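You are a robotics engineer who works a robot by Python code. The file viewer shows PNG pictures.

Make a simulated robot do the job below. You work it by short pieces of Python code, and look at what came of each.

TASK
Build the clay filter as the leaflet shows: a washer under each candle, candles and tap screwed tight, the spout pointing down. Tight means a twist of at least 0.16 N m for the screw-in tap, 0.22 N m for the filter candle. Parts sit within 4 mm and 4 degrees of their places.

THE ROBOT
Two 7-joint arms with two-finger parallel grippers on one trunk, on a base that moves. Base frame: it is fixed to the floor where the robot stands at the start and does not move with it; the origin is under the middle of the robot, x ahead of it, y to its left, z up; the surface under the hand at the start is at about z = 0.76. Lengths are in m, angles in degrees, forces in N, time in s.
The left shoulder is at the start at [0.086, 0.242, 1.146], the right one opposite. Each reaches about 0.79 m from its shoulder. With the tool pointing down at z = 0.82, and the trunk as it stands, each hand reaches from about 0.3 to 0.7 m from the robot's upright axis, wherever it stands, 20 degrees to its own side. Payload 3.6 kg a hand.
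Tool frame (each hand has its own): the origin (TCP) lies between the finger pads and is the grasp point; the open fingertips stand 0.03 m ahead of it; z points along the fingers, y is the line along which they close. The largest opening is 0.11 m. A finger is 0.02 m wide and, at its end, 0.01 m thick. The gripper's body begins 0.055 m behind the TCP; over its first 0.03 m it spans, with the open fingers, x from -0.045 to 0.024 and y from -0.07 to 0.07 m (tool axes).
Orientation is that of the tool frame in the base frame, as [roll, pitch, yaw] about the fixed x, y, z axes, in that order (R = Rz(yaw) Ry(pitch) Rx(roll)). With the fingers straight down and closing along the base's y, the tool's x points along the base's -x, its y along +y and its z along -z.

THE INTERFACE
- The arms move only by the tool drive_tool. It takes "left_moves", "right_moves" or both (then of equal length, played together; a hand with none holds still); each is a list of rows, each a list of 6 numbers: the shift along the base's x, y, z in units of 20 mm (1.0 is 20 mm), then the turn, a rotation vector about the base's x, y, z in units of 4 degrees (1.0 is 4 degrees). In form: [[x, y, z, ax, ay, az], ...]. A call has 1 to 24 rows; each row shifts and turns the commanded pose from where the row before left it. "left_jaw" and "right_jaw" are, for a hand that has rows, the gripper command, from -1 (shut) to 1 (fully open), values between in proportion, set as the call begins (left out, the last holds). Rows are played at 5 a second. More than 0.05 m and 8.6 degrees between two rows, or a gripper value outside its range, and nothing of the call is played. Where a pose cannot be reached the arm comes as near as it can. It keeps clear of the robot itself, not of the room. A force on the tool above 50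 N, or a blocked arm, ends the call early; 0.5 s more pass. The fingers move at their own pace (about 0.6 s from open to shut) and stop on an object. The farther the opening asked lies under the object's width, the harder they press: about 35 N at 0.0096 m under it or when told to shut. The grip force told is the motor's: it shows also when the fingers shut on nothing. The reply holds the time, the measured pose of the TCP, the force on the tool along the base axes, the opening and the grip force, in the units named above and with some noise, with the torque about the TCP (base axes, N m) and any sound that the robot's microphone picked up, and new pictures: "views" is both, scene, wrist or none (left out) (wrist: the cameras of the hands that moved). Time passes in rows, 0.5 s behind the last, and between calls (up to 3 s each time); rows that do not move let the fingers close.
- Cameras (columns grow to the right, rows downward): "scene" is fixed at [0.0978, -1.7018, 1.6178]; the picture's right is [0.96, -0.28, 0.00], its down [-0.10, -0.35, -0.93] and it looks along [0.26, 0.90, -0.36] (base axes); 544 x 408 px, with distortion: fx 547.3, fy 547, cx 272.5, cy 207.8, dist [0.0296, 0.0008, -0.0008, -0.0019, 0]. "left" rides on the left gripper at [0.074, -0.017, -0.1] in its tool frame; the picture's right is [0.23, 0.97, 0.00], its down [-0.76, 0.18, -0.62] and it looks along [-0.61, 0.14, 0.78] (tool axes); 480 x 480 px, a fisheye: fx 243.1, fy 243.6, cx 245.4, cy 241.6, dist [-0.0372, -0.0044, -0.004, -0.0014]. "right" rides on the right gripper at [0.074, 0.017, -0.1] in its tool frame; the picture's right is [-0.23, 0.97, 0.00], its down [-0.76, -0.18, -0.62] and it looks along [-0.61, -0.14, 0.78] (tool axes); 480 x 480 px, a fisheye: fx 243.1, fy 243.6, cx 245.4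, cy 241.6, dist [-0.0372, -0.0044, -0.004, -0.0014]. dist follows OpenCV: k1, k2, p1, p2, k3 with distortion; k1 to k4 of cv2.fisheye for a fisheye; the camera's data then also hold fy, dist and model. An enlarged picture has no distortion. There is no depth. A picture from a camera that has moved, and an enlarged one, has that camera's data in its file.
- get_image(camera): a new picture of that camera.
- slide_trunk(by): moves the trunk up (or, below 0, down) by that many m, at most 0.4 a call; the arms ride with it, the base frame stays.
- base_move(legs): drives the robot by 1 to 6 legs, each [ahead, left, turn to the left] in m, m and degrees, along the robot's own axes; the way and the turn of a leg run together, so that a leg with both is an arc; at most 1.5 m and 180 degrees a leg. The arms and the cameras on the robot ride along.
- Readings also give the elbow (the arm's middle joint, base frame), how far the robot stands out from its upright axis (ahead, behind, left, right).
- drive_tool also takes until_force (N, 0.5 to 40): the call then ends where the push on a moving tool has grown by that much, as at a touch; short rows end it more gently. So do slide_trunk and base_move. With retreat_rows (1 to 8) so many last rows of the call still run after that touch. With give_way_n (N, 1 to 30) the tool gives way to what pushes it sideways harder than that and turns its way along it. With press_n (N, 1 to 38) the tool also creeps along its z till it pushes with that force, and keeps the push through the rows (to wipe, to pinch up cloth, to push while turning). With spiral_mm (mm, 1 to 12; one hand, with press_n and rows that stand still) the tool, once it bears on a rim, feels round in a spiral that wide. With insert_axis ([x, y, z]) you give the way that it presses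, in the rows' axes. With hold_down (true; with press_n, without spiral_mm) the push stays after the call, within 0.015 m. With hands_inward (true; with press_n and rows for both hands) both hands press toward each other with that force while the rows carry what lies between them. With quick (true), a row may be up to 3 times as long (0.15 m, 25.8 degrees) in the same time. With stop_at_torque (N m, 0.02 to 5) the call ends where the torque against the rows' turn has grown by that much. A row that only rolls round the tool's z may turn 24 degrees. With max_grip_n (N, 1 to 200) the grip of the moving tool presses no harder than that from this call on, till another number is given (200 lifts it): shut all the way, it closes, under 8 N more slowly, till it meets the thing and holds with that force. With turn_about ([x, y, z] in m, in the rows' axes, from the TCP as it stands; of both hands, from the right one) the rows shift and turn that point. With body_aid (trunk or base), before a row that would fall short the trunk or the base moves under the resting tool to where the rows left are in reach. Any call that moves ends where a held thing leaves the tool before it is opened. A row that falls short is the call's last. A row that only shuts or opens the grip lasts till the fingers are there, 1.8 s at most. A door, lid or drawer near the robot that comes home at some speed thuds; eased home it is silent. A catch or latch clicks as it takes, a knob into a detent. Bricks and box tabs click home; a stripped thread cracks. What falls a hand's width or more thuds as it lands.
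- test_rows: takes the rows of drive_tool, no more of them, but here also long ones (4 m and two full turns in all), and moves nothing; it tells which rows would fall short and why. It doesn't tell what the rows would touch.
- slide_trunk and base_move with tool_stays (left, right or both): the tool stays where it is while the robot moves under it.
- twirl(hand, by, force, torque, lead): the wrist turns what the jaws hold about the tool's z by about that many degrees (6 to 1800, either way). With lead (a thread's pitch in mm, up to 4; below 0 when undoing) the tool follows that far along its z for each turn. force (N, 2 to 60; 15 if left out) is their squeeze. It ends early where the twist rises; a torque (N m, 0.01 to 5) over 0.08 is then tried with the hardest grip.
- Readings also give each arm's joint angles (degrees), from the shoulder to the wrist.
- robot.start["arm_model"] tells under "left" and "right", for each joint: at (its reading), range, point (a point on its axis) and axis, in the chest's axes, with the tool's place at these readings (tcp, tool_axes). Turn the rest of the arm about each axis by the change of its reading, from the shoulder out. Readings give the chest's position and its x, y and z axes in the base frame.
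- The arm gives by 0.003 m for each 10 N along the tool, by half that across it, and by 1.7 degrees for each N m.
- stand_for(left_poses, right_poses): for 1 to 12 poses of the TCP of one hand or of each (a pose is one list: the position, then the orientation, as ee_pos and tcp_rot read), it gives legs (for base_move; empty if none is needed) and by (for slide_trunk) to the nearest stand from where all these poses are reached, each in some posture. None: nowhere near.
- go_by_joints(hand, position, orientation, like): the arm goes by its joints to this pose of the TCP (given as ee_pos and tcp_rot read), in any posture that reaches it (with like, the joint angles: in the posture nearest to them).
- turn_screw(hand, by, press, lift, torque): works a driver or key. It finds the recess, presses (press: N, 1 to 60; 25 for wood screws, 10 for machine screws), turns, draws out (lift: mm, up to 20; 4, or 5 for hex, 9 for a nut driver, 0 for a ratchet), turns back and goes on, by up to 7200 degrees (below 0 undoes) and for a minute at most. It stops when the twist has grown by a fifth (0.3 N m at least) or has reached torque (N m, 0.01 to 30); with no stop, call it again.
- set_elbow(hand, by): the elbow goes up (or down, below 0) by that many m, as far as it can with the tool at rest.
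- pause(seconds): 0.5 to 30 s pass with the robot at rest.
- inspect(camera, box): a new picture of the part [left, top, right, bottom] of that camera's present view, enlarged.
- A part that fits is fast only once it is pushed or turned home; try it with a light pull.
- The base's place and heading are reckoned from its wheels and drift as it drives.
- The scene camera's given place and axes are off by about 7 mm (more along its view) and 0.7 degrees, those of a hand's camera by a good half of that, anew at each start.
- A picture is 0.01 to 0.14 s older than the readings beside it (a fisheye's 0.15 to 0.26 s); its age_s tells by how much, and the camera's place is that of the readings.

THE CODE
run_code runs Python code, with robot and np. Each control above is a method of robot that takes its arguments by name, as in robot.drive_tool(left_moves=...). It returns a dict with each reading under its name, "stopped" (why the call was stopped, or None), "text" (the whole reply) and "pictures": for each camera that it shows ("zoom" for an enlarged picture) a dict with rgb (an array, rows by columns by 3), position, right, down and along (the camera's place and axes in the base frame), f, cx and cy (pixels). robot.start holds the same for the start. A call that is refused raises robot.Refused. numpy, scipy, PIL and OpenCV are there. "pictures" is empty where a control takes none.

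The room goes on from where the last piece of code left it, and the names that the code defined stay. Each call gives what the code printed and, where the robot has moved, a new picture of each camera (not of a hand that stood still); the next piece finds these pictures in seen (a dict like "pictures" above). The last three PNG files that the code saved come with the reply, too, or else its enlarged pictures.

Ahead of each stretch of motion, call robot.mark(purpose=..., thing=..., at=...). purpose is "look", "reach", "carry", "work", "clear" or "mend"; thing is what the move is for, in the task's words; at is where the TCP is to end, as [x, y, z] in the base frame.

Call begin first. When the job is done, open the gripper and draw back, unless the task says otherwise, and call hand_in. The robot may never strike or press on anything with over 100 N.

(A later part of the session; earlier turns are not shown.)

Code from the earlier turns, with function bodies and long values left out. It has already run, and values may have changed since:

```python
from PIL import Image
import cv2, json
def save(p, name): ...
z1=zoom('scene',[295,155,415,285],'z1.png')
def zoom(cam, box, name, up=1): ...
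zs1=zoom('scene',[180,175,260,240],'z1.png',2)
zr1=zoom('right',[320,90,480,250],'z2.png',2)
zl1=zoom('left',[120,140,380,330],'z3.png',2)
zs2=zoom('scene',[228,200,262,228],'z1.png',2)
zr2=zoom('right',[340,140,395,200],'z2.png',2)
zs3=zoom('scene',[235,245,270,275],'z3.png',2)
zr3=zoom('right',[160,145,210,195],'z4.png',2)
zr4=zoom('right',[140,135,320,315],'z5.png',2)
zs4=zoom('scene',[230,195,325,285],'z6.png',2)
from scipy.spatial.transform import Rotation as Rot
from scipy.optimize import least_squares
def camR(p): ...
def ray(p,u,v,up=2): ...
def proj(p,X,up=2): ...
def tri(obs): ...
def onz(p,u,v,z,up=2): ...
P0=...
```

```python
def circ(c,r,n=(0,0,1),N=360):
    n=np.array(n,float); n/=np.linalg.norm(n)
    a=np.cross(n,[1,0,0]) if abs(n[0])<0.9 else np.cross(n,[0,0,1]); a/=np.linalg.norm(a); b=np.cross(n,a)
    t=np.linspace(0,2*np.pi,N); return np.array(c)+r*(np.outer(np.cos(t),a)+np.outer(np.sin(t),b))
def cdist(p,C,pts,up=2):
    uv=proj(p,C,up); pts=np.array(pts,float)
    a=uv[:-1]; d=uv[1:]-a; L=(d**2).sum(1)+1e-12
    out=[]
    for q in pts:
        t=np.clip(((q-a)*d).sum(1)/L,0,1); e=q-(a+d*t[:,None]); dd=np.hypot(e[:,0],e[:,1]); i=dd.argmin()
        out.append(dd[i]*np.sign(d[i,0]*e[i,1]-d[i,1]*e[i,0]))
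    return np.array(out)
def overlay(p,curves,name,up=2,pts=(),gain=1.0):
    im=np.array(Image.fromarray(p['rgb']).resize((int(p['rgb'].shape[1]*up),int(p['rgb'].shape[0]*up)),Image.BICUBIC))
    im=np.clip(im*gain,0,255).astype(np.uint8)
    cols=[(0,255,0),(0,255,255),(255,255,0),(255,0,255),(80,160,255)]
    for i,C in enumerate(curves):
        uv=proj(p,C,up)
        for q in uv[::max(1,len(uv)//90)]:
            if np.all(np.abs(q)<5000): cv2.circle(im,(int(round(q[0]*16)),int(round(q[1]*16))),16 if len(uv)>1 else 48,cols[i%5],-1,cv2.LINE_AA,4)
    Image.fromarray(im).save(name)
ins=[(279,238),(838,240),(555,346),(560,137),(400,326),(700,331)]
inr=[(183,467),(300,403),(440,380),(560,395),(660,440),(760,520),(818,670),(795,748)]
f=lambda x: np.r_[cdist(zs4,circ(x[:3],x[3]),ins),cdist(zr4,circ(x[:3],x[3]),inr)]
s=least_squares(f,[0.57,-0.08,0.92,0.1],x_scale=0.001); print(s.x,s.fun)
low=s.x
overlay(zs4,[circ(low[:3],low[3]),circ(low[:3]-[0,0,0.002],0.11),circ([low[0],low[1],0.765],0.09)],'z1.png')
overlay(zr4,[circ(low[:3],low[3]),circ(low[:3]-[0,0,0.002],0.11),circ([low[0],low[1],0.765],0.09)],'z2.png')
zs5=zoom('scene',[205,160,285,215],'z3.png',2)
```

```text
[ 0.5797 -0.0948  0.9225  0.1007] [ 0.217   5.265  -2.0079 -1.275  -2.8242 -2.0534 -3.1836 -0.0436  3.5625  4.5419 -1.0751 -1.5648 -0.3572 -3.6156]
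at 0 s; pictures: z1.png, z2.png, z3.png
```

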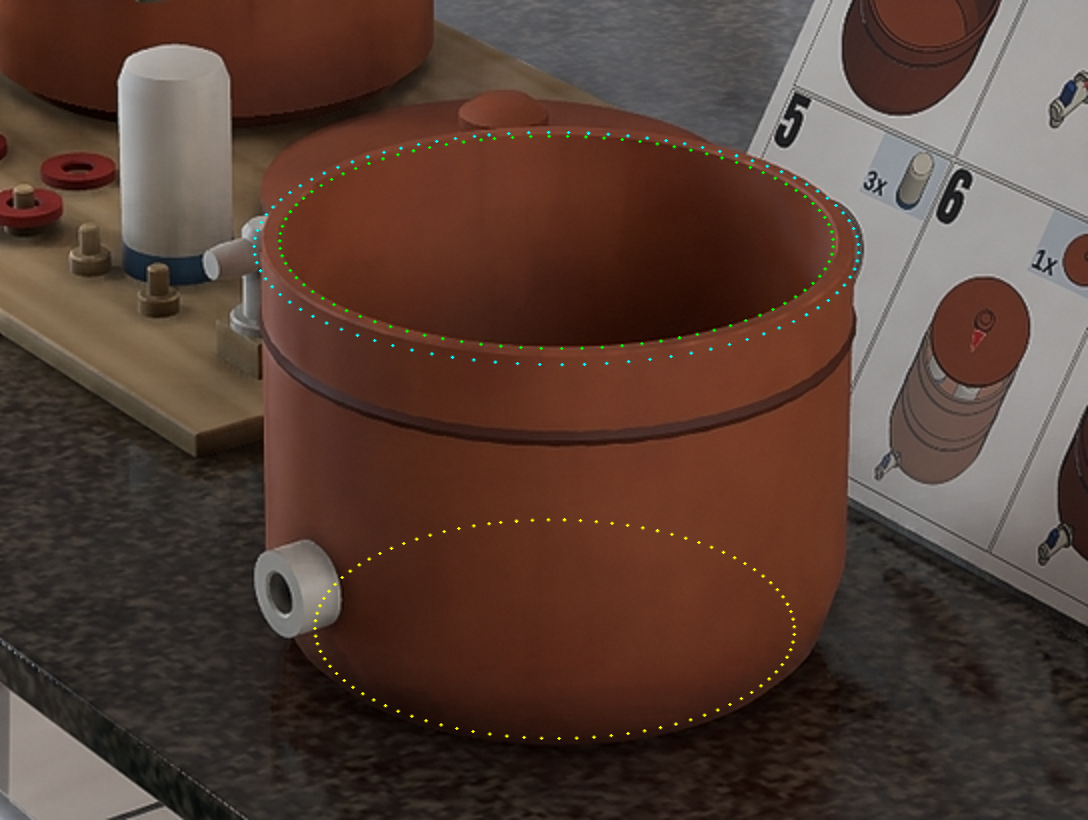

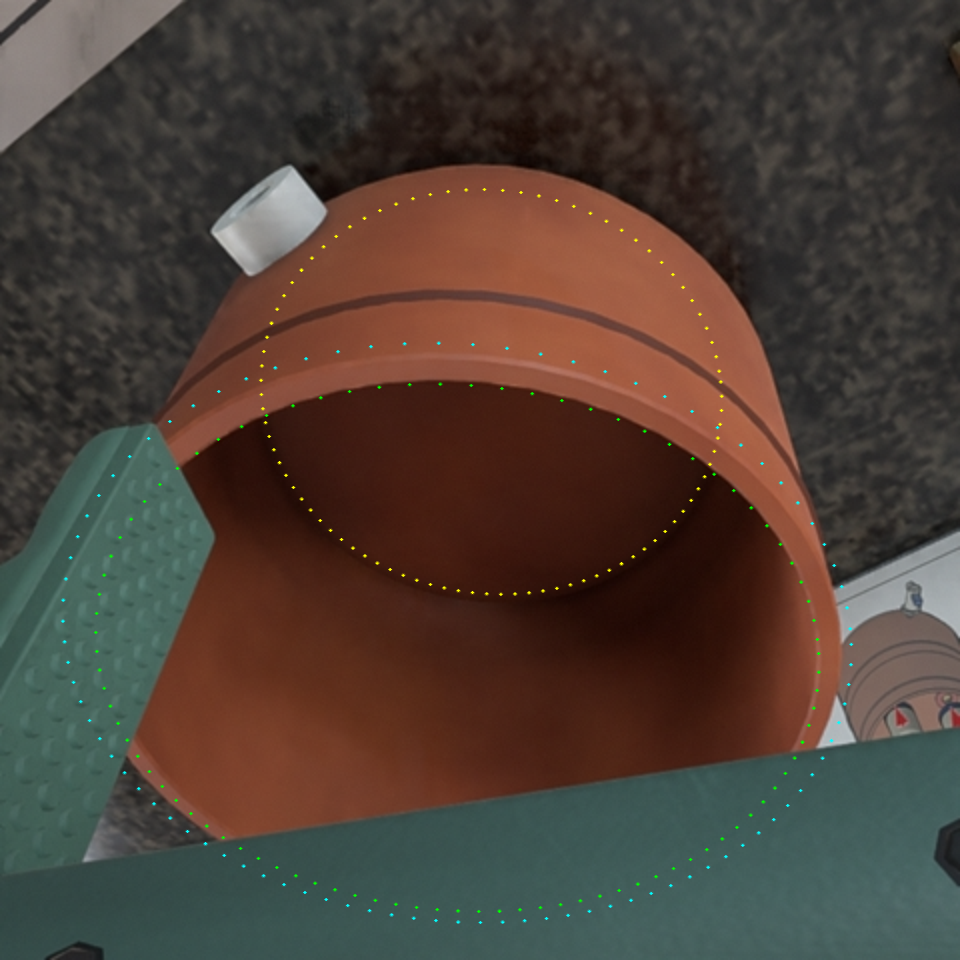

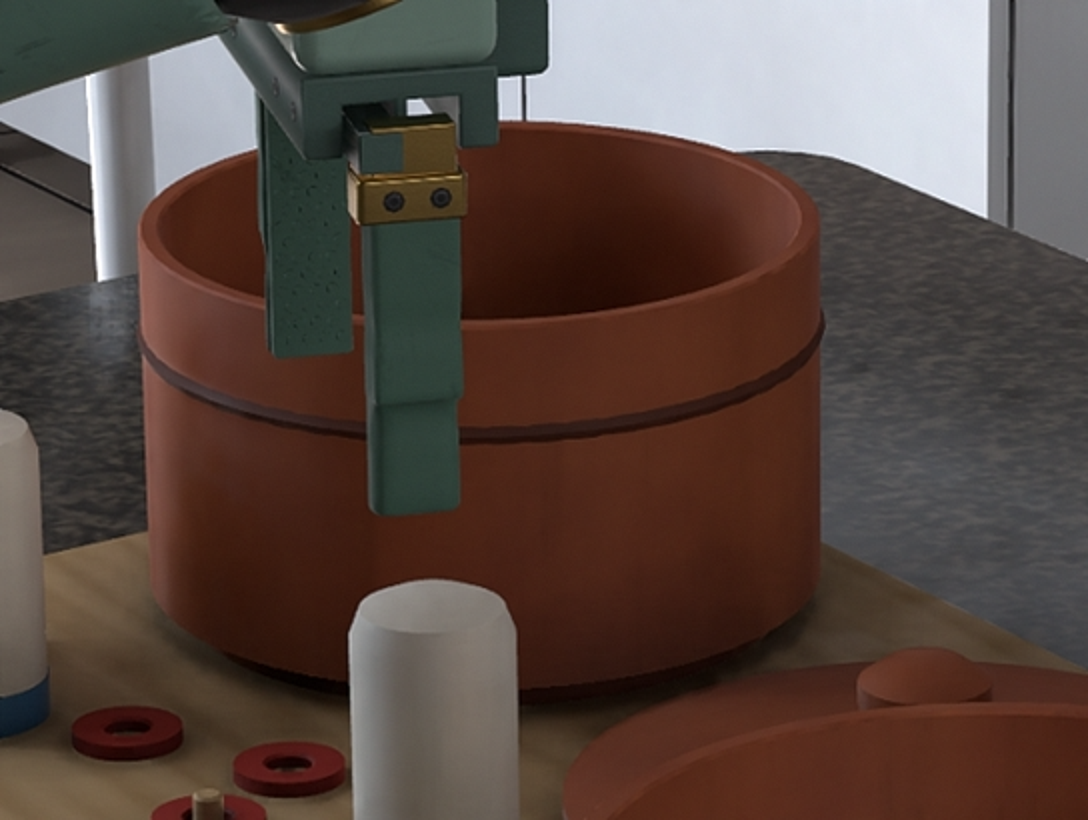

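```python
ins=[(158,232),(802,215),(500,320),(650,304),(230,291),(600,140)]
inr=[(721,900),(760,810),(900,692),(800,915),(900,897)]
inl=[(560,664),(650,646),(720,646)]
f=lambda x: np.r_[cdist(zs5,circ(x[:3],x[3]),ins),cdist(zr1,circ(x[:3],x[3]),inr)*0.3,cdist(zl1,circ(x[:3],x[3]),inl)]
s=least_squares(f,[0.6,0.48,0.92,0.1],x_scale=0.001); print('upper',s.x,s.fun); upp=s.x
print('knob',tri([(zs5,925,672),(zr1,405,898)]))
# socket
so_s=[(358,362),(402,284),(504,465),(460,545),(380,470),(480,355)]
so_r=[(303,520),(556,309),(400,402),(455,431)]
def f(x):
    n=[np.cos(x[4]),np.sin(x[4]),0]
    return np.r_[cdist(zs3,circ(x[:3],x[3],n),so_s),cdist(zr3,circ(x[:3],x[3],n),so_r)]
s=least_squares(f,[0.464,-0.135,0.813,0.017,0.33],x_scale=0.001); print('sock',s.x,np.degrees(s.x[4]),s.fun); so=s.x
print('radial dir',np.degrees(np.arctan2(low[1]-so[1],low[0]-so[0])),np.hypot(low[1]-so[1],low[0]-so[0]))
# table edge
S=robot.start['pictures']
for uv in [(336,349),(504,270),(146,212),(260,167)]: print('table',onz(S['scene'],*uv,0.765,1))
for uv in [(372,281),(409,266),(297,243)]: print('leaflet',onz(S['scene'],*uv,0.765,1))
print('tap spout',tri([(zs2,425,704),(zr2,362,369)]))
for nm,uv,z in [('lever',(447,783),0.829),('lever',(526,745),0.829),('block',(165,432),0.795),('block',(398,303),0.795),('blockb',(125,403),0.779),('blockb',(343,271),0.779)]: print(nm,onz(zr2,*uv,z))
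print('block corner',tri([(zs1,815,694),(zr2,398,303)]),tri([(zs1,815,743),(zr2,343,271)]))
zs6=zoom('scene',[236,212,256,240],'z1.png',2)
zr5=zoom('right',[365,160,455,255],'z2.png',2)
z=zoom('scene',[334,194,352,212],'z3.png',2)
```

```text
upper [0.5829 0.4938 0.9067 0.101 ] [ 0.0491  2.9437 -3.8008 -2.5537 -1.6366 -4.2601 -0.6864  4.1417  6.9534 -6.272  -4.6304 -0.3734 -0.1003  2.6863]
knob (array([0.6626, 0.2737, 0.8243]), [4.7, 4.7])
sock [ 0.464  -0.1357  0.8132  0.0162  0.3479] 19.933933254145973 [ 3.3171 -0.281  -0.0743  0.6073 -0.0215 -3.3419  3.9198 -1.2712 -7.813  -0.5113]
radial dir 19.49571843616383 0.12275628668082204
table [ 0.5841 -0.6016  0.765 ]
table [ 1.2881 -0.3463  0.765 ]
table [0.1777 0.5185 0.765 ]
table [0.8077 1.0198 0.765 ]
leaflet [ 0.8327 -0.2957  0.765 ]
leaflet [ 0.999  -0.2343  0.765 ]
leaflet [0.6928 0.046  0.765 ]
tap spout (array([0.5014, 0.1365, 0.8264]), [0.6, 0.6])
lever [0.5588 0.1524 0.829 ]
lever [0.5555 0.1619 0.829 ]
block [0.5164 0.1257 0.795 ]
block [0.5059 0.1545 0.795 ]
blockb [0.5176 0.1261 0.779 ]
blockb [0.506  0.1542 0.779 ]
block corner (array([0.5073, 0.1552, 0.7936]), [0.8, 0.8]) (array([0.5071, 0.1547, 0.7779]), [0.6, 0.6])
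at 0 s; pictures: z1.png, z2.png, z3.png
```

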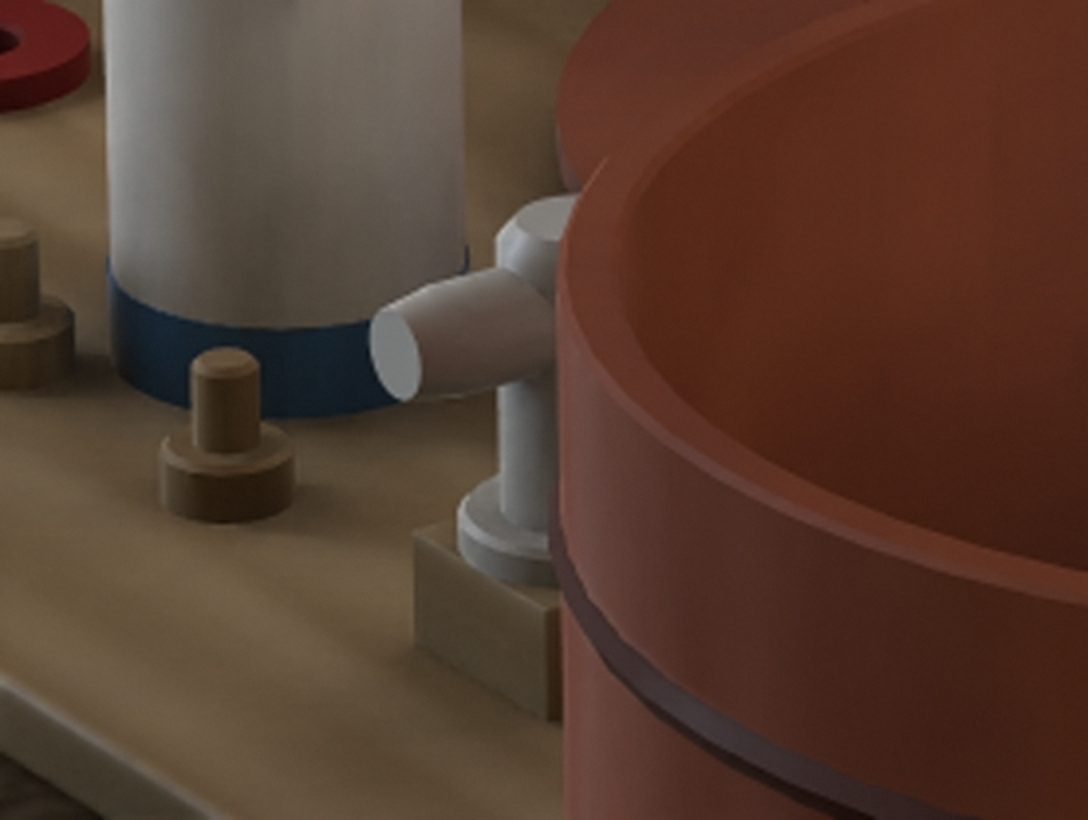

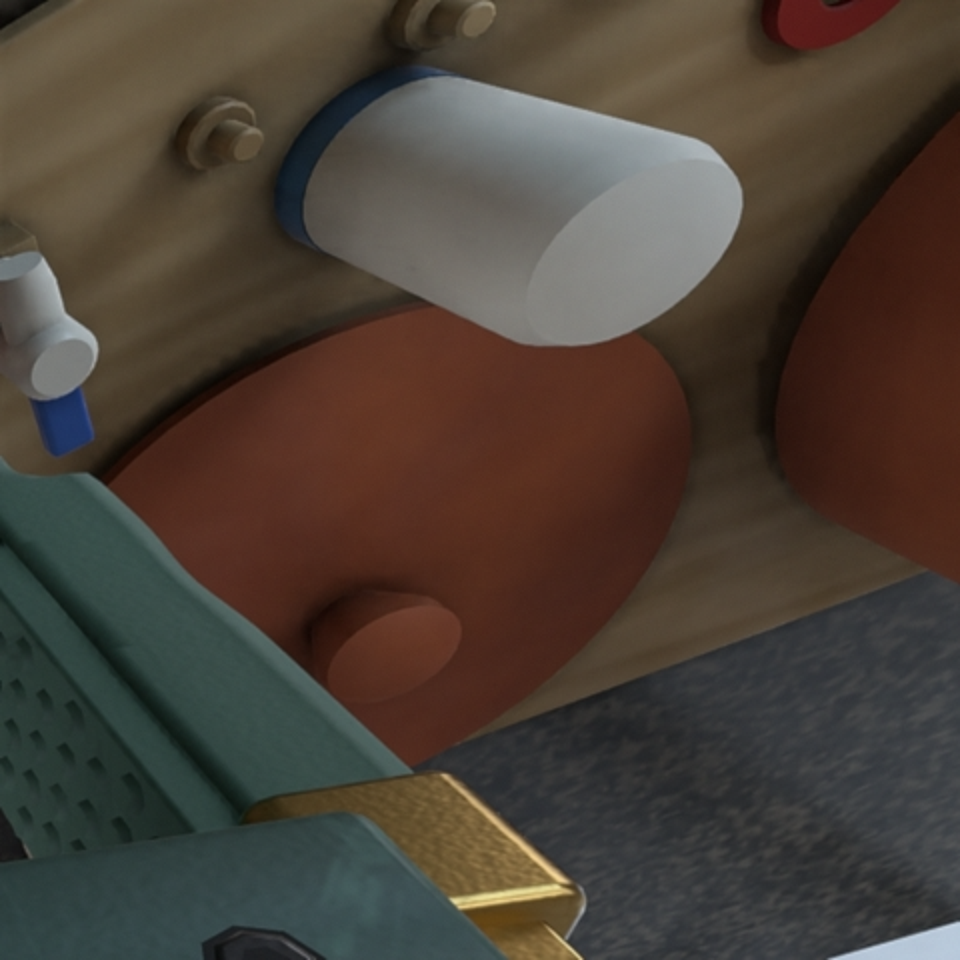

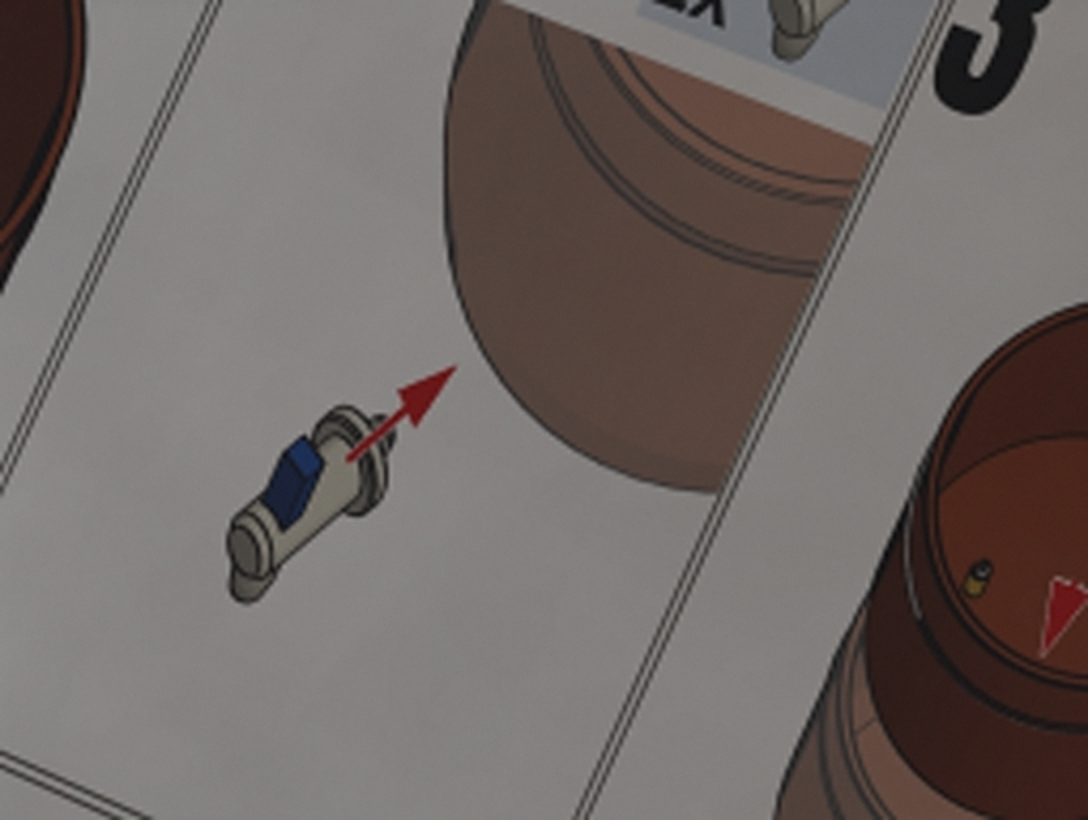

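```python
AM=robot.start['arm_model']; last=dict(robot.start)
def chest(r=None):
    r=r or last
    return np.array(r['chest position'],float), np.array(r['chest axes'],float).T
def fk(h,q,ch=None,full=False):
    m=AM[h]; R=np.eye(3); t=np.zeros(3); pts=[]
    for i in range(7):
        a=np.array(m['axis'][i],float); a/=np.linalg.norm(a); p=np.array(m['point'][i])
        pts.append(R@p+t)
        Ri=Rot.from_rotvec(a*np.radians(q[i]-m['at'][i])).as_matrix()
        t=R@(p-Ri@p)+t; R=R@Ri
    cp,cR=ch or chest()
    P=cp+cR@(R@np.array(m['tcp'])+t); Rt=cR@R@np.array(m['tool_axes']).T
    if full: return P,Rt,np.array([cp+cR@p for p in pts])
    return P,Rt
def ik(h,P,R,q0,ch=None,w=0.0003):
    rg=np.array(AM[h]['range']); q0=np.clip(np.array(q0,float),rg[:,0]+1.01,rg[:,1]-1.01)
    def f(q):
        p,r=fk(h,q,ch); return np.r_[(p-P)*10,Rot.from_matrix(r@R.T).as_rotvec()*2,w*np.radians(q-q0)*10]
    s=least_squares(f,q0,bounds=(rg[:,0]+1,rg[:,1]-1)); return s.x,np.linalg.norm(s.fun[:3])*100,np.degrees(np.linalg.norm(s.fun[3:6])/2)
def pose(h,r=None):
    r=r or last
    return np.array(r[h+'_ee_pos'],float), Rot.from_euler('xyz',r[h+'_tcp_rot'],degrees=True).as_matrix()
def Rz(a): return Rot.from_euler('z',a,degrees=True).as_matrix()
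def Ry(a): return Rot.from_euler('y',a,degrees=True).as_matrix()
def Rx(a): return Rot.from_euler('x',a,degrees=True).as_matrix()
RD=np.diag([-1.,1,-1])
def down(yaw): return Rz(yaw)@RD
def level(yaw,roll): return Rz(yaw)@Ry(-90)@RD@Rz(roll)   # roll 0: camera below
def eul(R): return Rot.from_matrix(R).as_euler('xyz',degrees=True)
for h in ('left','right'): print(fk(h,last[h+'_joint angles'],full=True))
q=last['right_joint angles']
q,e,ea=ik('right',np.array([0.5264,0.1456,0.835]),down(20),q); print('pick',q,e,ea)
A=np.array([np.cos(np.radians(19.8)),np.sin(np.radians(19.8)),0]); B=np.array([-A[1],A[0],0]); Z=np.array([0,0,1.])
sock=so[:3].copy()
rng=np.random.default_rng(0)
for i in range(10):
    rg=np.array(AM['right']['range']); q0=rng.uniform(rg[:,0],rg[:,1]) if i else q
    qq,e,ea=ik('right',sock-0.05*A,level(19.8,0),q0); print(qq.round(0),round(e,1),round(ea,1),fk('right',qq,full=True)[2][3])
```

```text
(array([0.3319, 0.3383, 1.0247]), array([[-1.    , -0.0007,  0.0017],
       [-0.0007,  1.    ,  0.0005],
       [-0.0017,  0.0005, -1.    ]]), array([[0.0846, 0.1735, 1.1454],
       [0.0846, 0.2415, 1.1454],
       [0.0856, 0.3239, 1.1899],
       [0.117 , 0.5149, 1.2952],
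       [0.2003, 0.4696, 1.2765],
       [0.3316, 0.3382, 1.2146],
       [0.3317, 0.3382, 1.1597]]))
(array([ 0.4388, -0.0315,  1.0529]), array([[-0.9999,  0.0015, -0.0012],
       [ 0.0015,  1.    , -0.0009],
       [ 0.0012, -0.001 , -0.9999]]), array([[ 0.0846, -0.1738,  1.1454],
       [ 0.0846, -0.2419,  1.1454],
       [ 0.1671, -0.2711,  1.1786],
       [ 0.3694, -0.3119,  1.2559],
       [ 0.4101, -0.2243,  1.2586],
       [ 0.439 , -0.0313,  1.2429],
       [ 0.439 , -0.0313,  1.188 ]]))
pick [  85.2048  -22.      -90.0311   37.3343 -132.6446   96.31   -168.9208] 7.0261514694597595 1.8778820266345029
[ -13.   24.  -19.  111. -163.  -16. -171.] 13.2 8.8 [-0.0072 -0.3599  0.8701]
[  78.   34. -145.  116.   82.  119.  -90.] 0.0 0.0 [ 0.3218 -0.4027  1.0188]
[ 82. -22. 146. 104. 103. 163. -49.] 77.9 13.3 [ 0.3573 -0.1401  1.0294]
[  82.  -22.  146.  104.   70. -163.  -82.] 77.9 13.3 [ 0.3573 -0.1401  1.0294]
[ -15.   21.  -21.  116. -113.  -10.  127.] 0.0 0.0 [-0.0173 -0.3422  0.8666]
[ -18.  -22.   11.  116. -107.   46.   67.] 0.0 0.0 [-0.0307 -0.1303  0.8763]
[ -13.   24.  -19.  111. -163.  -16. -171.] 13.2 8.8 [-0.0072 -0.3599  0.8701]
[ -13.   24.  -19.  111. -163.  -16. -171.] 13.2 8.8 [-0.0072 -0.3599  0.8701]
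[ -13.   24.  -19.  111. -163.  -16. -171.] 13.2 8.8 [-0.0072 -0.3599  0.8701]
[  75.   26. -146.  112.    2. -139. -171.] 7.3 8.8 [ 0.3338 -0.3654  1.0011]
at 0 s; pictures: none, as the robot has not moved
```

```python
def rows_between(poses):
    out=[]
    for (p0,R0),(p1,R1) in zip(poses[:-1],poses[1:]):
        out.append([float(v) for v in np.r_[(p1-p0)/0.02,np.degrees(Rot.from_matrix(R1@R0.T).as_rotvec())/4]])
    return out
tap=np.array([0.5264,0.1456,0.8389])
def test(h,ps):
    r=robot.test_rows(**{h+'_moves':rows_between([pose(h)]+ps)}); print(r['text']); return r
r=test('right',[(tap+[0,0,0.06],down(20)),(tap-[0,0,0.0],down(20)),(tap+[0,0,0.06],down(20)),(sock-0.14*A+[0,0,0.08]+0.1*B,Rz(20)@Ry(-60)@RD),(sock-0.08*A,level(19.8,0)),(sock-0.045*A,level(19.8,0))])
print(r.keys())
r=test('left',[(tap+[0,0,0.06],down(20)),(tap-[0,0,0.0],down(20)),(tap+[0,0,0.06],down(20)),(sock-0.14*A+[0,0,0.08]+0.1*B,Rz(20)@Ry(-60)@RD),(sock-0.08*A,level(19.8,0)),(sock-0.045*A,level(19.8,0))])
def PS(p,R): return [float(v) for v in np.r_[p,eul(R)]]
LP=[PS(np.array(p),down(y)) for p,y in [([0.62,-0.13,1.15],-30),([0.62,-0.13,0.96],-30),([0.382,0.501,0.87],20),([0.66,0.27,0.83],0),([0.456,0.307,0.81],0),([0.54,0.4,0.9],0)]]
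RP=[PS(tap,down(20)),PS(sock-0.08*A,level(19.8,0)),PS(sock-0.04*A,level(19.8,0))]
print(robot.stand_for(left_poses=LP,right_poses=RP)['text'])
print(robot.stand_for(left_poses=LP)['text'])
print(robot.stand_for(right_poses=RP)['text'])
print(robot.stand_for(left_poses=LP+RP)['text'])
```

```text
right hand would fall short: row 2, 3, 4, 5, 6 (row 2: joint 2, 7 at its end (1 is at the shoulder); short by 0.06 m and 0.0 degrees; another posture of the arm reaches the last pose; with body_aid the robot looks for a place from which the rows are in reach)
dict_keys(['stopped', 'text', 'right hand would fall short', 'pictures'])
left hand would fall short: row 1, 2, 3, 4, 5, 6 (row 1: joint 1, 2 at its end (1 is at the shoulder); short by 0.028 m and 2.0 degrees; no clear posture reaches the last pose from here; it does with the base -0.141 m ahead and -0.141 to the left; with body_aid the robot looks for a place from which the rows are in reach)
code10:15: UserWarning: Gimbal lock detected. Setting third angle to zero since it is not possible to uniquely determine all angles.
  RP=[PS(tap,down(20)),PS(sock-0.08*A,level(19.8,0)),PS(sock-0.04*A,level(19.8,0))]
legs: [[0.15, 0.15, 0.0], [0.0, 0.0, -30.0]]
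by: 0.1
legs: [[0.075, -0.075, 0.0], [0.0, 0.0, -30.0]]
by: 0.0
legs: [[0.075, 0.15, 0.0]]
by: 0.0
legs: [[0.075, -0.15, 0.0], [0.0, 0.0, -15.0]]
by: 0.0
at 0 s; pictures: scene
```

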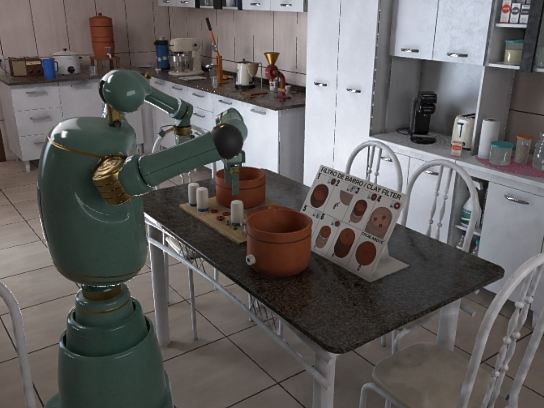

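```python
# leaflet plane from its corners in z1 (up=1)
c_uv=np.array([(165,30),(440,127),(320,400)],float)
def f(x):
    o=x[:3]; R=Rz(x[3])@Ry(x[4]); W,H=x[5:7]
    br=o; tr=o+R@[0,0,H]; tl=tr+R@[0,W,0]; bl=o+R@[0,W,0]
    r=(proj(z1,np.array([tl,tr,br]),1)-c_uv).ravel()
    return np.r_[r,cdist(z1,np.array([br,bl]),[(133,303)],1),cdist(z1,np.array([tl,bl]),[(99,178)],1),(o[2]-0.767)*1000]
s=least_squares(f,[0.83,-0.29,0.767,20,25,0.4,0.28]); print(s.x,s.fun); LF=s.x
def rect(zs,u0,u1,v0,v1,ppm):
    R=Rz(LF[3])@Ry(LF[4]); W,H=LF[5:7]
    us=np.arange(u0*W,u1*W,1/ppm); vs=np.arange(v0*H,v1*H,1/ppm); U,V=np.meshgrid(us,vs)
    X=LF[:3]+np.stack([0*U,W-U,H-V],-1).reshape(-1,3)@R.T
    uv=proj(zs,X,1).reshape(U.shape+(2,)).astype(np.float32)
    return cv2.remap(zs['rgb'],uv[...,0],uv[...,1],cv2.INTER_CUBIC)
za=robot.inspect(camera='scene',box=[345,182,402,245])['pictures']['zoom']
Image.fromarray(np.clip(rect(za,0.48,1,0.08,0.58,5000)*1.7,0,255).astype(np.uint8)).save('z1.png')
zb=robot.inspect(camera='scene',box=[328,220,390,280])['pictures']['zoom']
Image.fromarray(np.clip(rect(zb,0.48,1,0.52,1,5000)*2.2,0,255).astype(np.uint8)).save('z2.png')
zg=zoom('scene',[195,130,275,205],'z3.png',2)
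```

```text
[ 0.8214 -0.3044  0.767  20.9494 29.8756  0.4181  0.3029] [-1.0344  0.8589  0.7391 -0.7855 -0.8506  0.6509 -1.0578  0.7027 -0.    ]
at 0 s; pictures: z1.png, z2.png, z3.png
```

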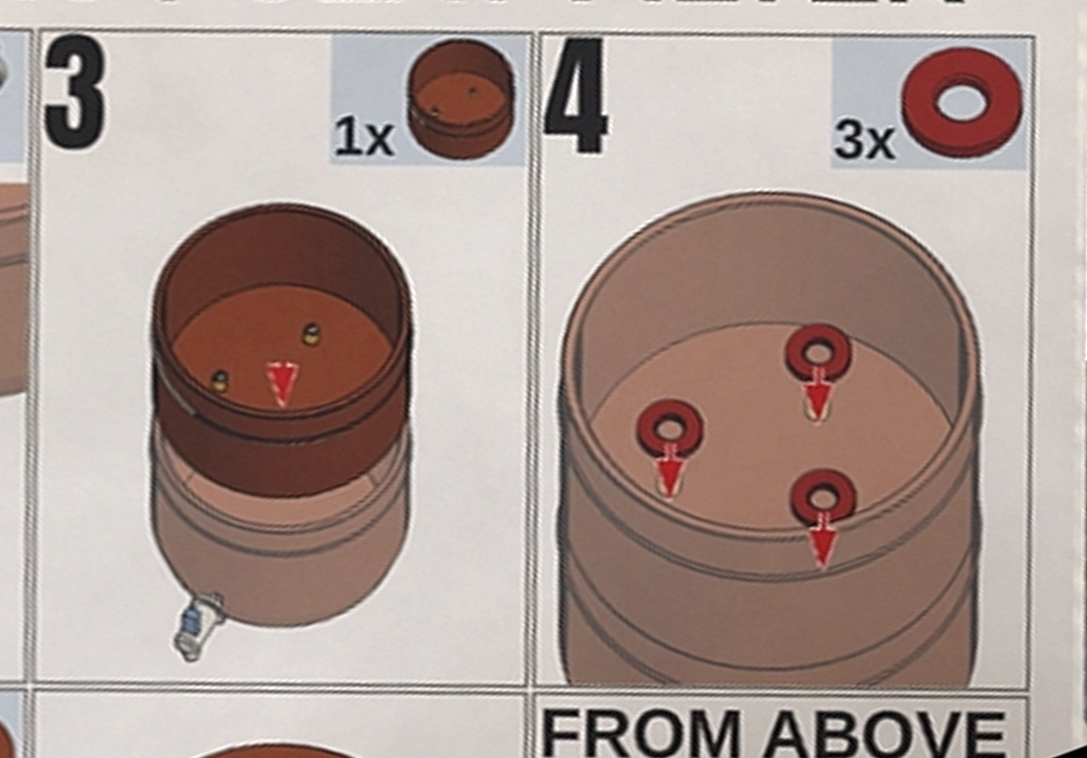

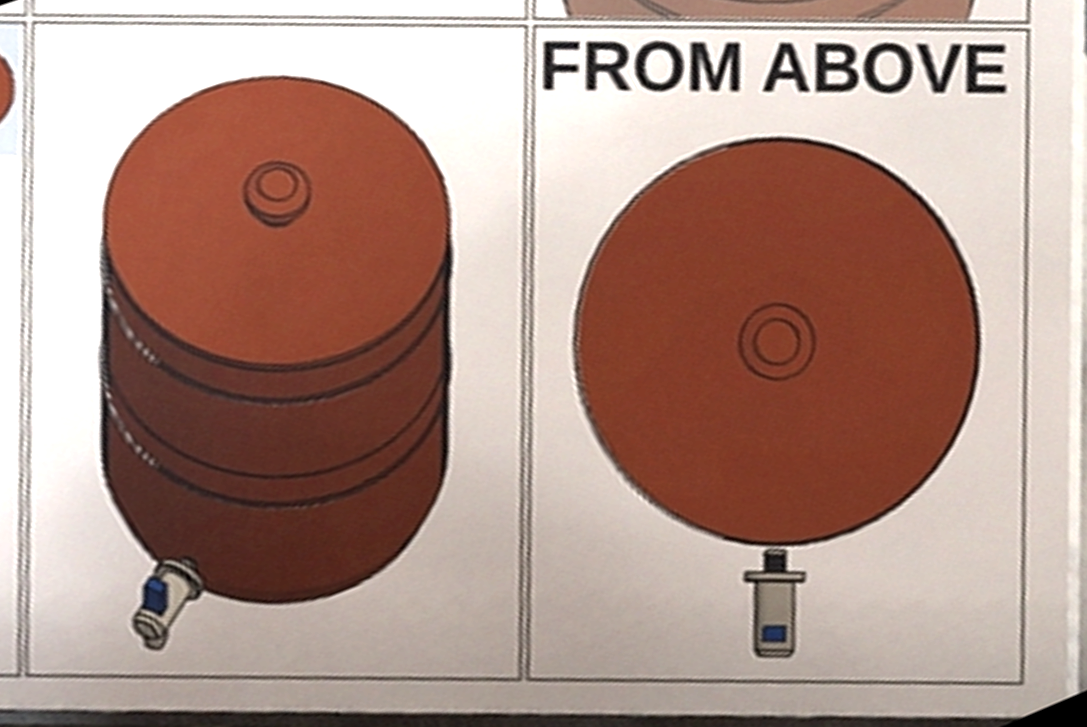

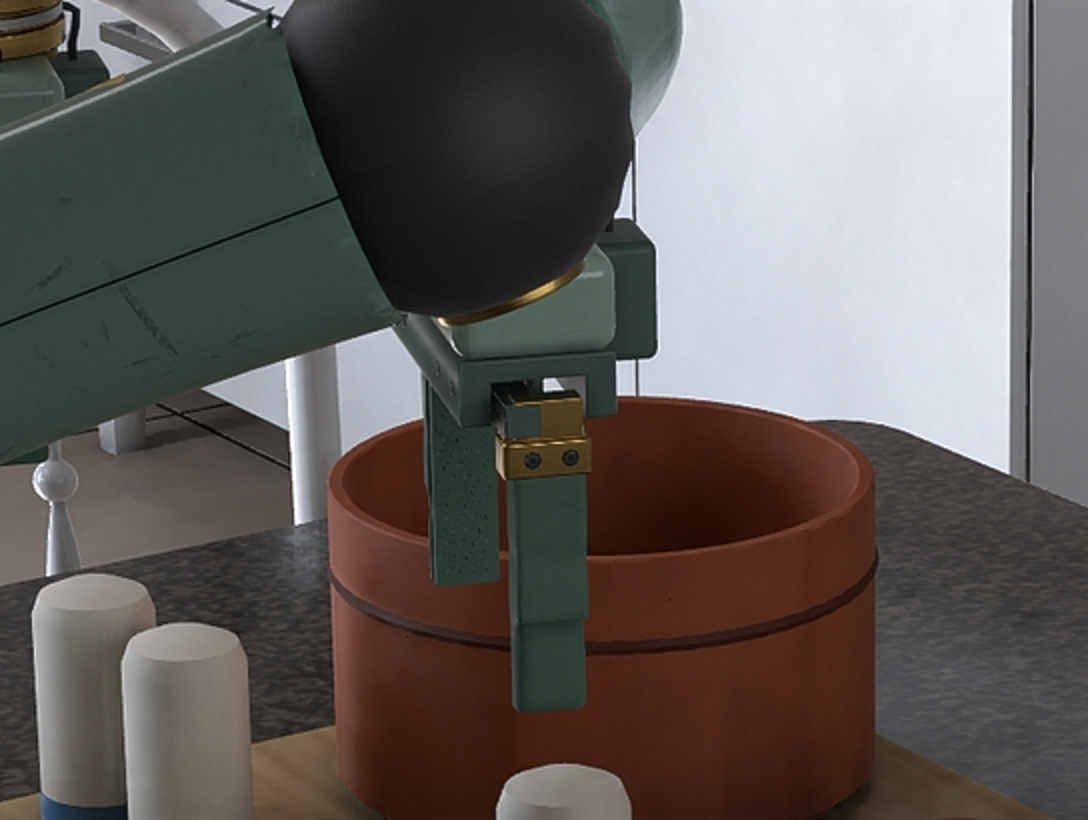

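```python
for z in (0.795,0.805,0.815):
    p=onz(zl1,607,666,z); d=p-upp[:3]; print(p,np.hypot(*d[:2]),np.degrees(np.arctan2(d[1],d[0])))
cp0,cR0=chest(robot.start)
def stand(x,y,hd,dz=0): return (np.array([x,y,dz])+Rz(hd)@cp0, Rz(hd)@cR0)
def interp(a,b,n,rv=None):
    rv=Rot.from_matrix(b[1]@a[1].T).as_rotvec() if rv is None else rv
    return [(a[0]+(b[0]-a[0])*t,Rot.from_rotvec(rv*t).as_matrix()@a[1]) for t in np.arange(1,n+1)/n]
def follow(h,q,ch,seq,verbose=True):
    cur=fk(h,q,ch)
    for nm,p,R in seq:
        me=0
        for P_,R_ in interp(cur,(p,R),6):
            q,e,ea=ik(h,P_,R_,q,ch); me=max(me,e+ea)
        cur=(p,R)
        if verbose: print('  %-8s'%nm,q.round(0),round(me,1),fk(h,q,ch,True)[2][3].round(2))
    return q
for st in [(-0.03,0.24,45),(0.0,0.28,30),(0.02,0.2,35)]:
    ch=stand(*st); q=np.array(last['right_joint angles']); print(st,'shoulder',fk('right',q,ch,True)[2][1],'tcp',fk('right',q,ch)[0])
    seq=[('mid',np.array([0.45,0.3,1.0]),down(-60)),('above',tap+[0,0,0.06],down(-160)),('pick',tap,down(-160)),('up',tap+[0,0,0.05],down(-160)),
      ('via',np.array([0.42,0.03,0.88]),Rz(20)@Ry(-40)@RD@Rz(180)),('pre',sock-0.08*A,level(19.8,150)),('pre',sock-0.08*A,level(19.8,60)),('in',sock-0.045*A,level(19.8,60))]
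    follow('right',q,ch,seq)
```

```text
[0.63   0.5128 0.795 ] 0.05082215499408332 22.001874863299204
[0.6188 0.507  0.805 ] 0.03825584417709351 20.158114841296992
[0.6076 0.5011 0.815 ] 0.025767778939173706 16.519823841623253
(-0.03, 0.24, 45) shoulder [0.2009 0.1288 1.1454] tcp [0.3026 0.5281 1.0529]
  mid      [ 119.   71. -102.  130. -117.  111.  -52.] 0.0 [0.49 0.01 1.18]
  above    [ 112.  101. -112.  125. -128.  100.   19.] 0.0 [ 0.4  -0.11  1.13]
  pick     [ 109.   97. -121.  121. -128.   84.   27.] 0.0 [ 0.41 -0.1   1.13]
  up       [ 111.  100. -113.  124. -128.   97.   20.] 0.0 [ 0.4  -0.11  1.13]
  via      [  80.  146. -124.  143. -163.   20.   54.] 29.1 [ 0.17 -0.18  1.22]
  pre      [  94.  146. -146.   90. -122.  -67.   17.] 92.5 [ 0.16 -0.18  1.15]
  pre      [  94.  146. -146.   90. -122.  -67.  -73.] 92.5 [ 0.16 -0.18  1.15]
  in       [  98.  146. -146.   91. -121.  -64.  -77.] 89.4 [ 0.16 -0.18  1.13]
(0.0, 0.28, 30) shoulder [0.1942 0.1128 1.1454] tcp [0.3958 0.4722 1.0529]
  mid      [ 116.   53.  -98.  127. -114.  106.  -51.] 0.0 [0.49 0.01 1.2 ]
  above    [ 100.   82. -101.  123. -126.   97.   22.] 0.0 [ 0.41 -0.11  1.14]
  pick     [  93.   79. -105.  119. -127.   85.   28.] 0.0 [ 0.42 -0.1   1.13]
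  up       [  99.   81. -102.  122. -126.   95.   23.] 0.0 [ 0.41 -0.11  1.14]
  via      [  86.  134. -123.  143. -163.   22.   48.] 32.5 [ 0.14 -0.19  1.18]
  pre      [ 110.  146. -146.   89. -137.  -67.   20.] 41.1 [ 0.08 -0.17  1.08]
  pre      [ 110.  146. -146.   89. -137.  -67.  -70.] 41.1 [ 0.08 -0.17  1.08]
  in       [ 114.  146. -146.   90. -138.  -61.  -73.] 39.2 [ 0.08 -0.17  1.06]
(0.02, 0.2, 35) shoulder [0.228  0.0504 1.1454] tcp [0.3975 0.4259 1.0529]
  mid      [ 113.   45.  -96.  123. -114.  106.  -41.] 0.0 [0.54 0.02 1.2 ]
  above    [  95.   77.  -96.  128. -128.   98.   36.] 0.0 [ 0.48 -0.14  1.13]
  pick     [  88.   74. -100.  124. -131.   88.   41.] 0.0 [ 0.48 -0.13  1.12]
  up       [  94.   77.  -97.  127. -128.   97.   37.] 0.0 [ 0.48 -0.14  1.13]
  via      [ 102.  143. -142.  143. -163.   21.   35.] 73.7 [ 0.15 -0.25  1.12]
  pre      [  92.  146. -146.  108. -126.  -57.    4.] 81.8 [ 0.13 -0.25  1.16]
  pre      [  92.  146. -146.  108. -126.  -57.  -86.] 81.9 [ 0.13 -0.25  1.16]
  in       [  98.  146. -146.  109. -126.  -53.  -90.] 79.6 [ 0.13 -0.25  1.13]
at 0 s; pictures: none, as the robot has not moved
```

```python
def ik_all(h,P,R,ch,N=24,seed=0):
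    rng=np.random.default_rng(seed); rg=np.array(AM[h]['range']); out=[]
    for i in range(N):
        q,e,ea=ik(h,P,R,rng.uniform(rg[:,0],rg[:,1]),ch)
        if e+ea<0.3: out.append(q)
    return sorted(out,key=lambda q:q[0])
def margin(h,q,n=6):
    rg=np.array(AM[h]['range']); return np.min(np.minimum(q-rg[:,0],rg[:,1]-q)[:n])
import time
for st in [(-0.03,0.24,45),(0.0,0.33,20),(0.0,0.18,0),(-0.08,0.3,15)]:
    ch=stand(*st); print(st,'shoulder',fk('right',q,ch,True)[2][1])
    t=time.time()
    for q in ik_all('right',sock-0.06*A,level(19.8,60),ch,16):
        print('  ',q.round(0),round(margin('right',q)),fk('right',q,ch,True)[2][3].round(2))
    print(time.time()-t)
```

```text
(-0.03, 0.24, 45) shoulder [0.2009 0.1288 1.1454]
   [ -60.   68.  -41.   85.  -23. -148.  -60.] 6 [ 0.32 -0.15  1.08]
   [-49.  72. -57.  85.  30. 163. -12.] 1 [ 0.34 -0.14  1.07]
   [-33.  -6.  78.  85. -60.  77. 110.] 17 [ 0.05 -0.02  0.91]
   [-33.  -6.  78.  85. 163. -77. -27.] 1 [ 0.05 -0.02  0.91]
   [  -8.   -4.  111.   85. -105.  106.  114.] 19 [0.13 0.05 0.85]
   [   6.    4.  130.   85. -138.  132.  102.] 17 [0.2  0.07 0.84]
   [116. 114. 146.  85.  39. 142.   5.] 1 [ 0.31 -0.16  1.08]
   [131. 108. 123.  85.  30. 163. -12.] 1 [ 0.34 -0.14  1.07]
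1.1394810676574707
(0.0, 0.33, 20) shoulder [0.1622 0.1316 1.1454]
   [ -58.   46.   22.   83. -126.  -70.  -77.] 8 [ 0.07 -0.15  1.04]
   [-31.  16.  56.  83. 163. -71. -29.] 1 [ 0.03 -0.03  0.91]
   [-27.  14.  60.  83. -63.  74. 114.] 37 [ 0.04 -0.02  0.9 ]
   [ -7.  86. -82.  83.  47. 123.  20.] 41 [ 0.26 -0.16  1.1 ]
   [  -6.    7.   83.   83. -104.  100.  117.] 30 [0.11 0.04 0.85]
   [  10.   86. -100.   83.  -44. -125.  -73.] 39 [ 0.26 -0.16  1.09]
   [  15.    9.  105.   83. -145.  133.  101.] 19 [0.2  0.07 0.84]
   [  26.   13.  118.   83.  142. -163.   40.] 1 [0.26 0.06 0.86]
   [  32.   85. -124.   83.  -40. -129.  -71.] 23 [ 0.27 -0.16  1.09]
   [  51.   83. -146.   83.   47.  133.   14.] 1 [ 0.28 -0.15  1.09]
   [ 131.   97.  146.   83.  -57. -116.  -78.] 1 [ 0.24 -0.17  1.1 ]
   [169.  94. 103.  83.  47. 123.  21.] 1 [ 0.26 -0.16  1.1 ]
1.7739980220794678
(0.0, 0.18, 0) shoulder [ 0.0847 -0.0619  1.1454]
   [ -25.   42.   -1.  109. -154.  -25. -100.] 10 [-0.03 -0.27  0.94]
   [ -25.   39.    1.  109. -163.  -24.  -92.] 1 [-0.03 -0.26  0.93]
   [ -24.   48.   -7.  109. -133.  -29. -115.] 31 [-0.01 -0.29  0.96]
   [-24.  29.   8. 109. 163. -26. -63.] 1 [-0.05 -0.22  0.91]
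   [ -18.   62.  -24.  109. -104.  -44. -129.] 35 [ 0.03 -0.33  1.  ]
   [-16.   4.  27. 109. -85.  51. 132.] 27 [-0.03 -0.1   0.86]
   [ -10.   -6.   36.  109. -100.   66.  132.] 17 [-0.   -0.05  0.84]
   [ -2.  71. -46. 109.  61.  56.  19.] 35 [ 0.08 -0.35  1.02]
   [  9. -22.  60. 109. 111. -98.  -1.] 1 [0.09 0.03 0.85]
   [  40.   75.  -96.  109.  -74.  -72. -128.] 35 [ 0.13 -0.36  1.05]
   [  52.   75. -111.  109.  -70.  -77. -127.] 35 [ 0.15 -0.36  1.06]
   [  79.   67. -146.  109.   69.   92.    4.] 1 [ 0.2  -0.34  1.07]
   [169. 113. 146. 109.  58.  51.  23.] 1 [ 0.06 -0.34  1.01]
2.1969351768493652
(-0.08, 0.3, 15) shoulder [0.0644 0.0883 1.1454]
   [ -41.   59.    9.   85. -121.  -56.  -88.] 25 [ 0.03 -0.2   1.02]
   [-23.  28.  37.  85. 163. -51. -40.] 1 [-0.02 -0.1   0.91]
   [-15.  20.  47.  85. -68.  60. 123.] 43 [-0.   -0.06  0.88]
   [   3.    9.   67.   85. -105.   86.  125.] 32 [0.06 0.01 0.84]
   [  7.  85. -72.  85.  57.  90.  35.] 59 [ 0.15 -0.21  1.09]
   [ 28.  85. -94.  85. -67. -92. -91.] 53 [ 0.16 -0.21  1.09]
   [  30.    5.   96.   85. -154.  125.  103.] 10 [0.17 0.06 0.85]
   [  48.   10.  116.   85.  118. -163.   29.] 1 [0.25 0.06 0.9 ]
   [  54.   85. -123.   85.  -63.  -95.  -90.] 24 [ 0.17 -0.2   1.1 ]
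   [  73.   82. -146.   85.   61.  100.   31.] 1 [ 0.18 -0.2   1.1 ]
   [169.  96. 129.  85.  56.  87.  37.] 1 [ 0.14 -0.21  1.09]
1.3683738708496094
at 0 s; pictures: none, as the robot has not moved
```

```python
print('leg',onz(S['scene'],163,344,0,1), onz(S['scene'],163,344,0,1)@np.stack([A,B],1))
low_c=low[:3].copy(); upp_c=upp[:3].copy()
def rad(a): return np.array([np.cos(np.radians(a)),np.sin(np.radians(a)),0])
for st in [(-0.034,0.267,30,0),(-0.034,0.267,30,0.06),(-0.02,0.27,25,0.0)]:
    ch=stand(*st); q=np.array(last['right_joint angles']); print(st,'shoulder',fk('right',q,ch,True)[2][1],'tcp',fk('right',q,ch)[0])
    seq=[('mid',np.array([0.45,0.3,1.0]),down(-60)),('above',tap+[0,0,0.06],down(-160)),('pick',tap,down(-160)),('up',tap+[0,0,0.05],down(-160))]
    q1=follow('right',q,ch,seq)
    for q0 in ([10,86,-100,83,-44,-125,-73],[30,85,-120,83,-44,-125,-73]):
        qq,e,ea=ik('right',sock-0.06*A,level(19.8,60),q0,ch); print('  ins',qq.round(0),e)
    g=0.104*rad(225)
    seq=[('pot',upp_c+g+[0,0,-0.02],down(-45)),('potup',upp_c+g+[0,0,0.15],down(-45)),('over',low_c+g+[0,0,0.135],down(-45)),('set',low_c+g+[0,0,0.1],down(-45)),
      ('w',np.array([0.456,0.307,1.0]),down(-45)),('w',np.array([0.456,0.307,0.81]),down(-45)),('w',np.array([0.456,0.307,1.08]),down(-100)),
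      ('s1',low_c+0.052*rad(20)+[0,0,0.23],down(-160)),('s1',low_c+0.052*rad(20)+[0,0,0.04],down(-160)),
      ('s2',low_c+0.052*rad(140)+[0,0,0.23],down(-40)),('s2',low_c+0.052*rad(140)+[0,0,0.04],down(-40)),
      ('c3',np.array([0.382,0.501,1.15]),down(-40)),('c3',np.array([0.382,0.501,0.87]),down(-40)),('lid',np.array([0.66,0.27,0.835]),down(-60))]
    follow('right',q1,ch,seq)
zb=zoom('scene',[40,230,260,408],'z1.png',2)
```

```text
leg [0.2088 0.6629 0.    ] [0.421 0.553]
(-0.034, 0.267, 30, 0) shoulder [0.1602 0.0998 1.1454] tcp [0.3618 0.4592 1.0529]
  mid      [ 116.   51. -100.  119. -114.  106.  -57.] 0.0 [0.46 0.01 1.2 ]
  above    [ 100.   77. -100.  115. -124.   96.   19.] 0.0 [ 0.4  -0.11  1.14]
  pick     [  92.   74. -102.  111. -125.   85.   24.] 0.0 [ 0.4  -0.1   1.12]
  up       [  98.   76. -100.  114. -124.   95.   20.] 0.0 [ 0.4  -0.11  1.14]
  ins [   3.   85. -100.   90.  -27. -139.  -69.] 0.00028902623677591095
  ins [  19.   84. -118.   90.  -22. -142.  -66.] 0.0004786257608783203
  pot      [ 103.   27. -106.   86. -113.   90.  -73.] 0.0 [0.47 0.14 1.15]
  potup    [ 122.   27. -103.   84. -105.  108.  -85.] 0.0 [0.46 0.14 1.24]
  over     [  93.  112.  -67.   95. -135.  134. -171.] 0.0 [ 0.23 -0.2   1.17]
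  set      [  99.  113.  -77.   97. -133.  126. -166.] 0.0 [ 0.23 -0.21  1.16]
  w        [ 100.   50.  -81.  117. -128.  121.  -79.] 0.0 [0.46 0.02 1.15]
  w        [  77.   48.  -88.  111. -140.   98.  -71.] 0.0 [0.45 0.02 1.05]
  w        [ 106.   47.  -73.  113. -131.  138.  -35.] 0.0 [0.47 0.03 1.18]
  s1       [ 148.   76. -111.   65. -163.  161.  -75.] 0.0 [ 0.37 -0.12  1.21]
  s1       [ 121.   88. -110.   79. -125.  110.  -35.] 0.0 [ 0.35 -0.15  1.15]
  s2       [  42.  104.   -8.   93. -137.  150. -171.] 0.0 [ 0.3  -0.17  1.22]
  s2       [  69.  105.  -65.  105. -115.  100. -139.] 0.0 [ 0.28 -0.19  1.18]
  c3       [ 113.    7.  -69.   80. -143.  150.  -95.] 0.0 [0.43 0.24 1.22]
  c3       [  75.   10.  -73.   90. -160.  126.  -81.] 0.0 [0.42 0.22 1.02]
  lid      [  73.   38.  -60.   63. -150.  110. -106.] 0.0 [0.45 0.07 1.04]
(-0.034, 0.267, 30, 0.06) shoulder [0.1602 0.0998 1.2054] tcp [0.3618 0.4592 1.1129]
  mid      [ 108.   51. -102.  120. -120.   99.  -53.] 0.0 [0.46 0.01 1.23]
  above    [  89.   74.  -98.  111. -126.   87.   24.] 0.0 [ 0.4  -0.1   1.18]
  pick     [  81.   70. -100.  106. -126.   77.   28.] 0.0 [ 0.41 -0.09  1.16]
  up       [  87.   74.  -99.  111. -126.   85.   24.] 0.0 [ 0.4  -0.1   1.18]
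  ins [  -0.   73.  -95.   75.  -29. -134.  -69.] 0.00024809026872674525
  ins [  10.   73. -109.   75.  -21. -140.  -65.] 0.00046747039042589446
  pot      [  96.   26. -107.   82. -116.   84.  -72.] 0.0 [0.47 0.15 1.17]
  potup    [ 115.   28. -104.   87. -108.  101.  -80.] 0.0 [0.46 0.14 1.27]
  over     [ 112.  114.  -89.   98. -139.  129. -168.] 0.0 [ 0.23 -0.21  1.19]
  set      [ 116.  115.  -97.   98. -137.  122. -164.] 0.0 [ 0.22 -0.21  1.17]
  w        [ 109.   50. -103.  118. -118.   98.  -68.] 0.0 [0.46 0.02 1.23]
  w        [  86.   43. -109.  104. -131.   76.  -59.] 0.0 [0.46 0.05 1.13]
  w        [ 113.   50.  -93.  116. -117.  113.  -21.] 0.0 [0.46 0.02 1.25]
  s1       [ 134.   83. -102.   72. -151.  145.  -59.] 0.0 [ 0.36 -0.14  1.24]
  s1       [ 113.   87. -113.   78. -116.   95.  -29.] 0.0 [ 0.35 -0.15  1.2 ]
  s2       [  95.   97.  -60.   99. -149.  152. -171.] 0.0 [ 0.3  -0.18  1.22]
  s2       [ 100.  102.  -99.  104. -122.   97. -137.] 0.0 [ 0.28 -0.19  1.2 ]
  c3       [ 115.   11.  -85.   86. -118.  123.  -76.] 0.0 [0.44 0.22 1.29]
  c3       [  84.   11.  -95.   85. -135.   97.  -63.] 0.0 [0.43 0.22 1.11]
  lid      [  81.   37.  -89.   56. -122.   86.  -96.] 0.0 [0.46 0.08 1.12]
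(-0.02, 0.27, 25, 0.0) shoulder [0.1589 0.0865 1.1454] tcp [0.391  0.4269 1.0529]
  mid      [ 115.   44.  -98.  117. -113.  105.  -56.] 0.0 [0.46 0.01 1.2 ]
  above    [  97.   69.  -97.  114. -125.   98.   20.] 0.0 [ 0.4  -0.11  1.13]
  pick     [  90.   67.  -98.  111. -127.   88.   24.] 0.0 [ 0.41 -0.1   1.11]
  up       [  96.   69.  -97.  114. -125.   96.   21.] 0.0 [ 0.4  -0.11  1.13]
  ins [   9.   86. -100.   92.  -39. -128.  -79.] 9.879318795868707e-05
  ins [  28.   86. -120.   92.  -36. -131.  -77.] 9.915989446142659e-05
  pot      [ 102.   20. -105.   83. -114.   91.  -75.] 0.0 [0.47 0.14 1.14]
  potup    [ 120.   20. -101.   81. -106.  108.  -85.] 0.0 [0.45 0.14 1.24]
  over     [  98.  106.  -69.   97. -139.  138. -171.] 0.0 [ 0.24 -0.22  1.16]
  set      [ 102.  107.  -79.   99. -135.  129. -165.] 0.0 [ 0.23 -0.22  1.15]
  w        [ 100.   42.  -81.  115. -128.  121.  -79.] 0.0 [0.47 0.02 1.15]
  w        [  77.   41.  -88.  109. -142.  100.  -72.] 0.0 [0.45 0.02 1.05]
  w        [ 105.   40.  -72.  110. -132.  139.  -35.] 0.0 [0.47 0.03 1.17]
  s1       [ 137.   72. -101.   66. -158.  157.  -70.] 0.0 [ 0.37 -0.13  1.22]
  s1       [ 104.   82.  -93.   80. -126.  111.  -33.] 0.0 [ 0.35 -0.16  1.15]
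  s2       [ 169.   83. -129.   94. -149.  158. -171.] 20.8 [ 0.32 -0.18  1.19]
  s2       [ 153.  100. -135.  106. -138.  124. -149.] 10.8 [ 0.29 -0.2   1.11]
  c3       [ 136.    2. -101.   76.  -89.  110.  -80.] 0.0 [0.39 0.21 1.32]
  c3       [ 106.    1. -113.   86. -106.   81.  -56.] 0.0 [0.43 0.24 1.16]
  lid      [ 101.   31. -118.   61.  -97.   78.  -91.] 0.0 [0.47 0.08 1.13]
at 0 s; pictures: z1.png
```

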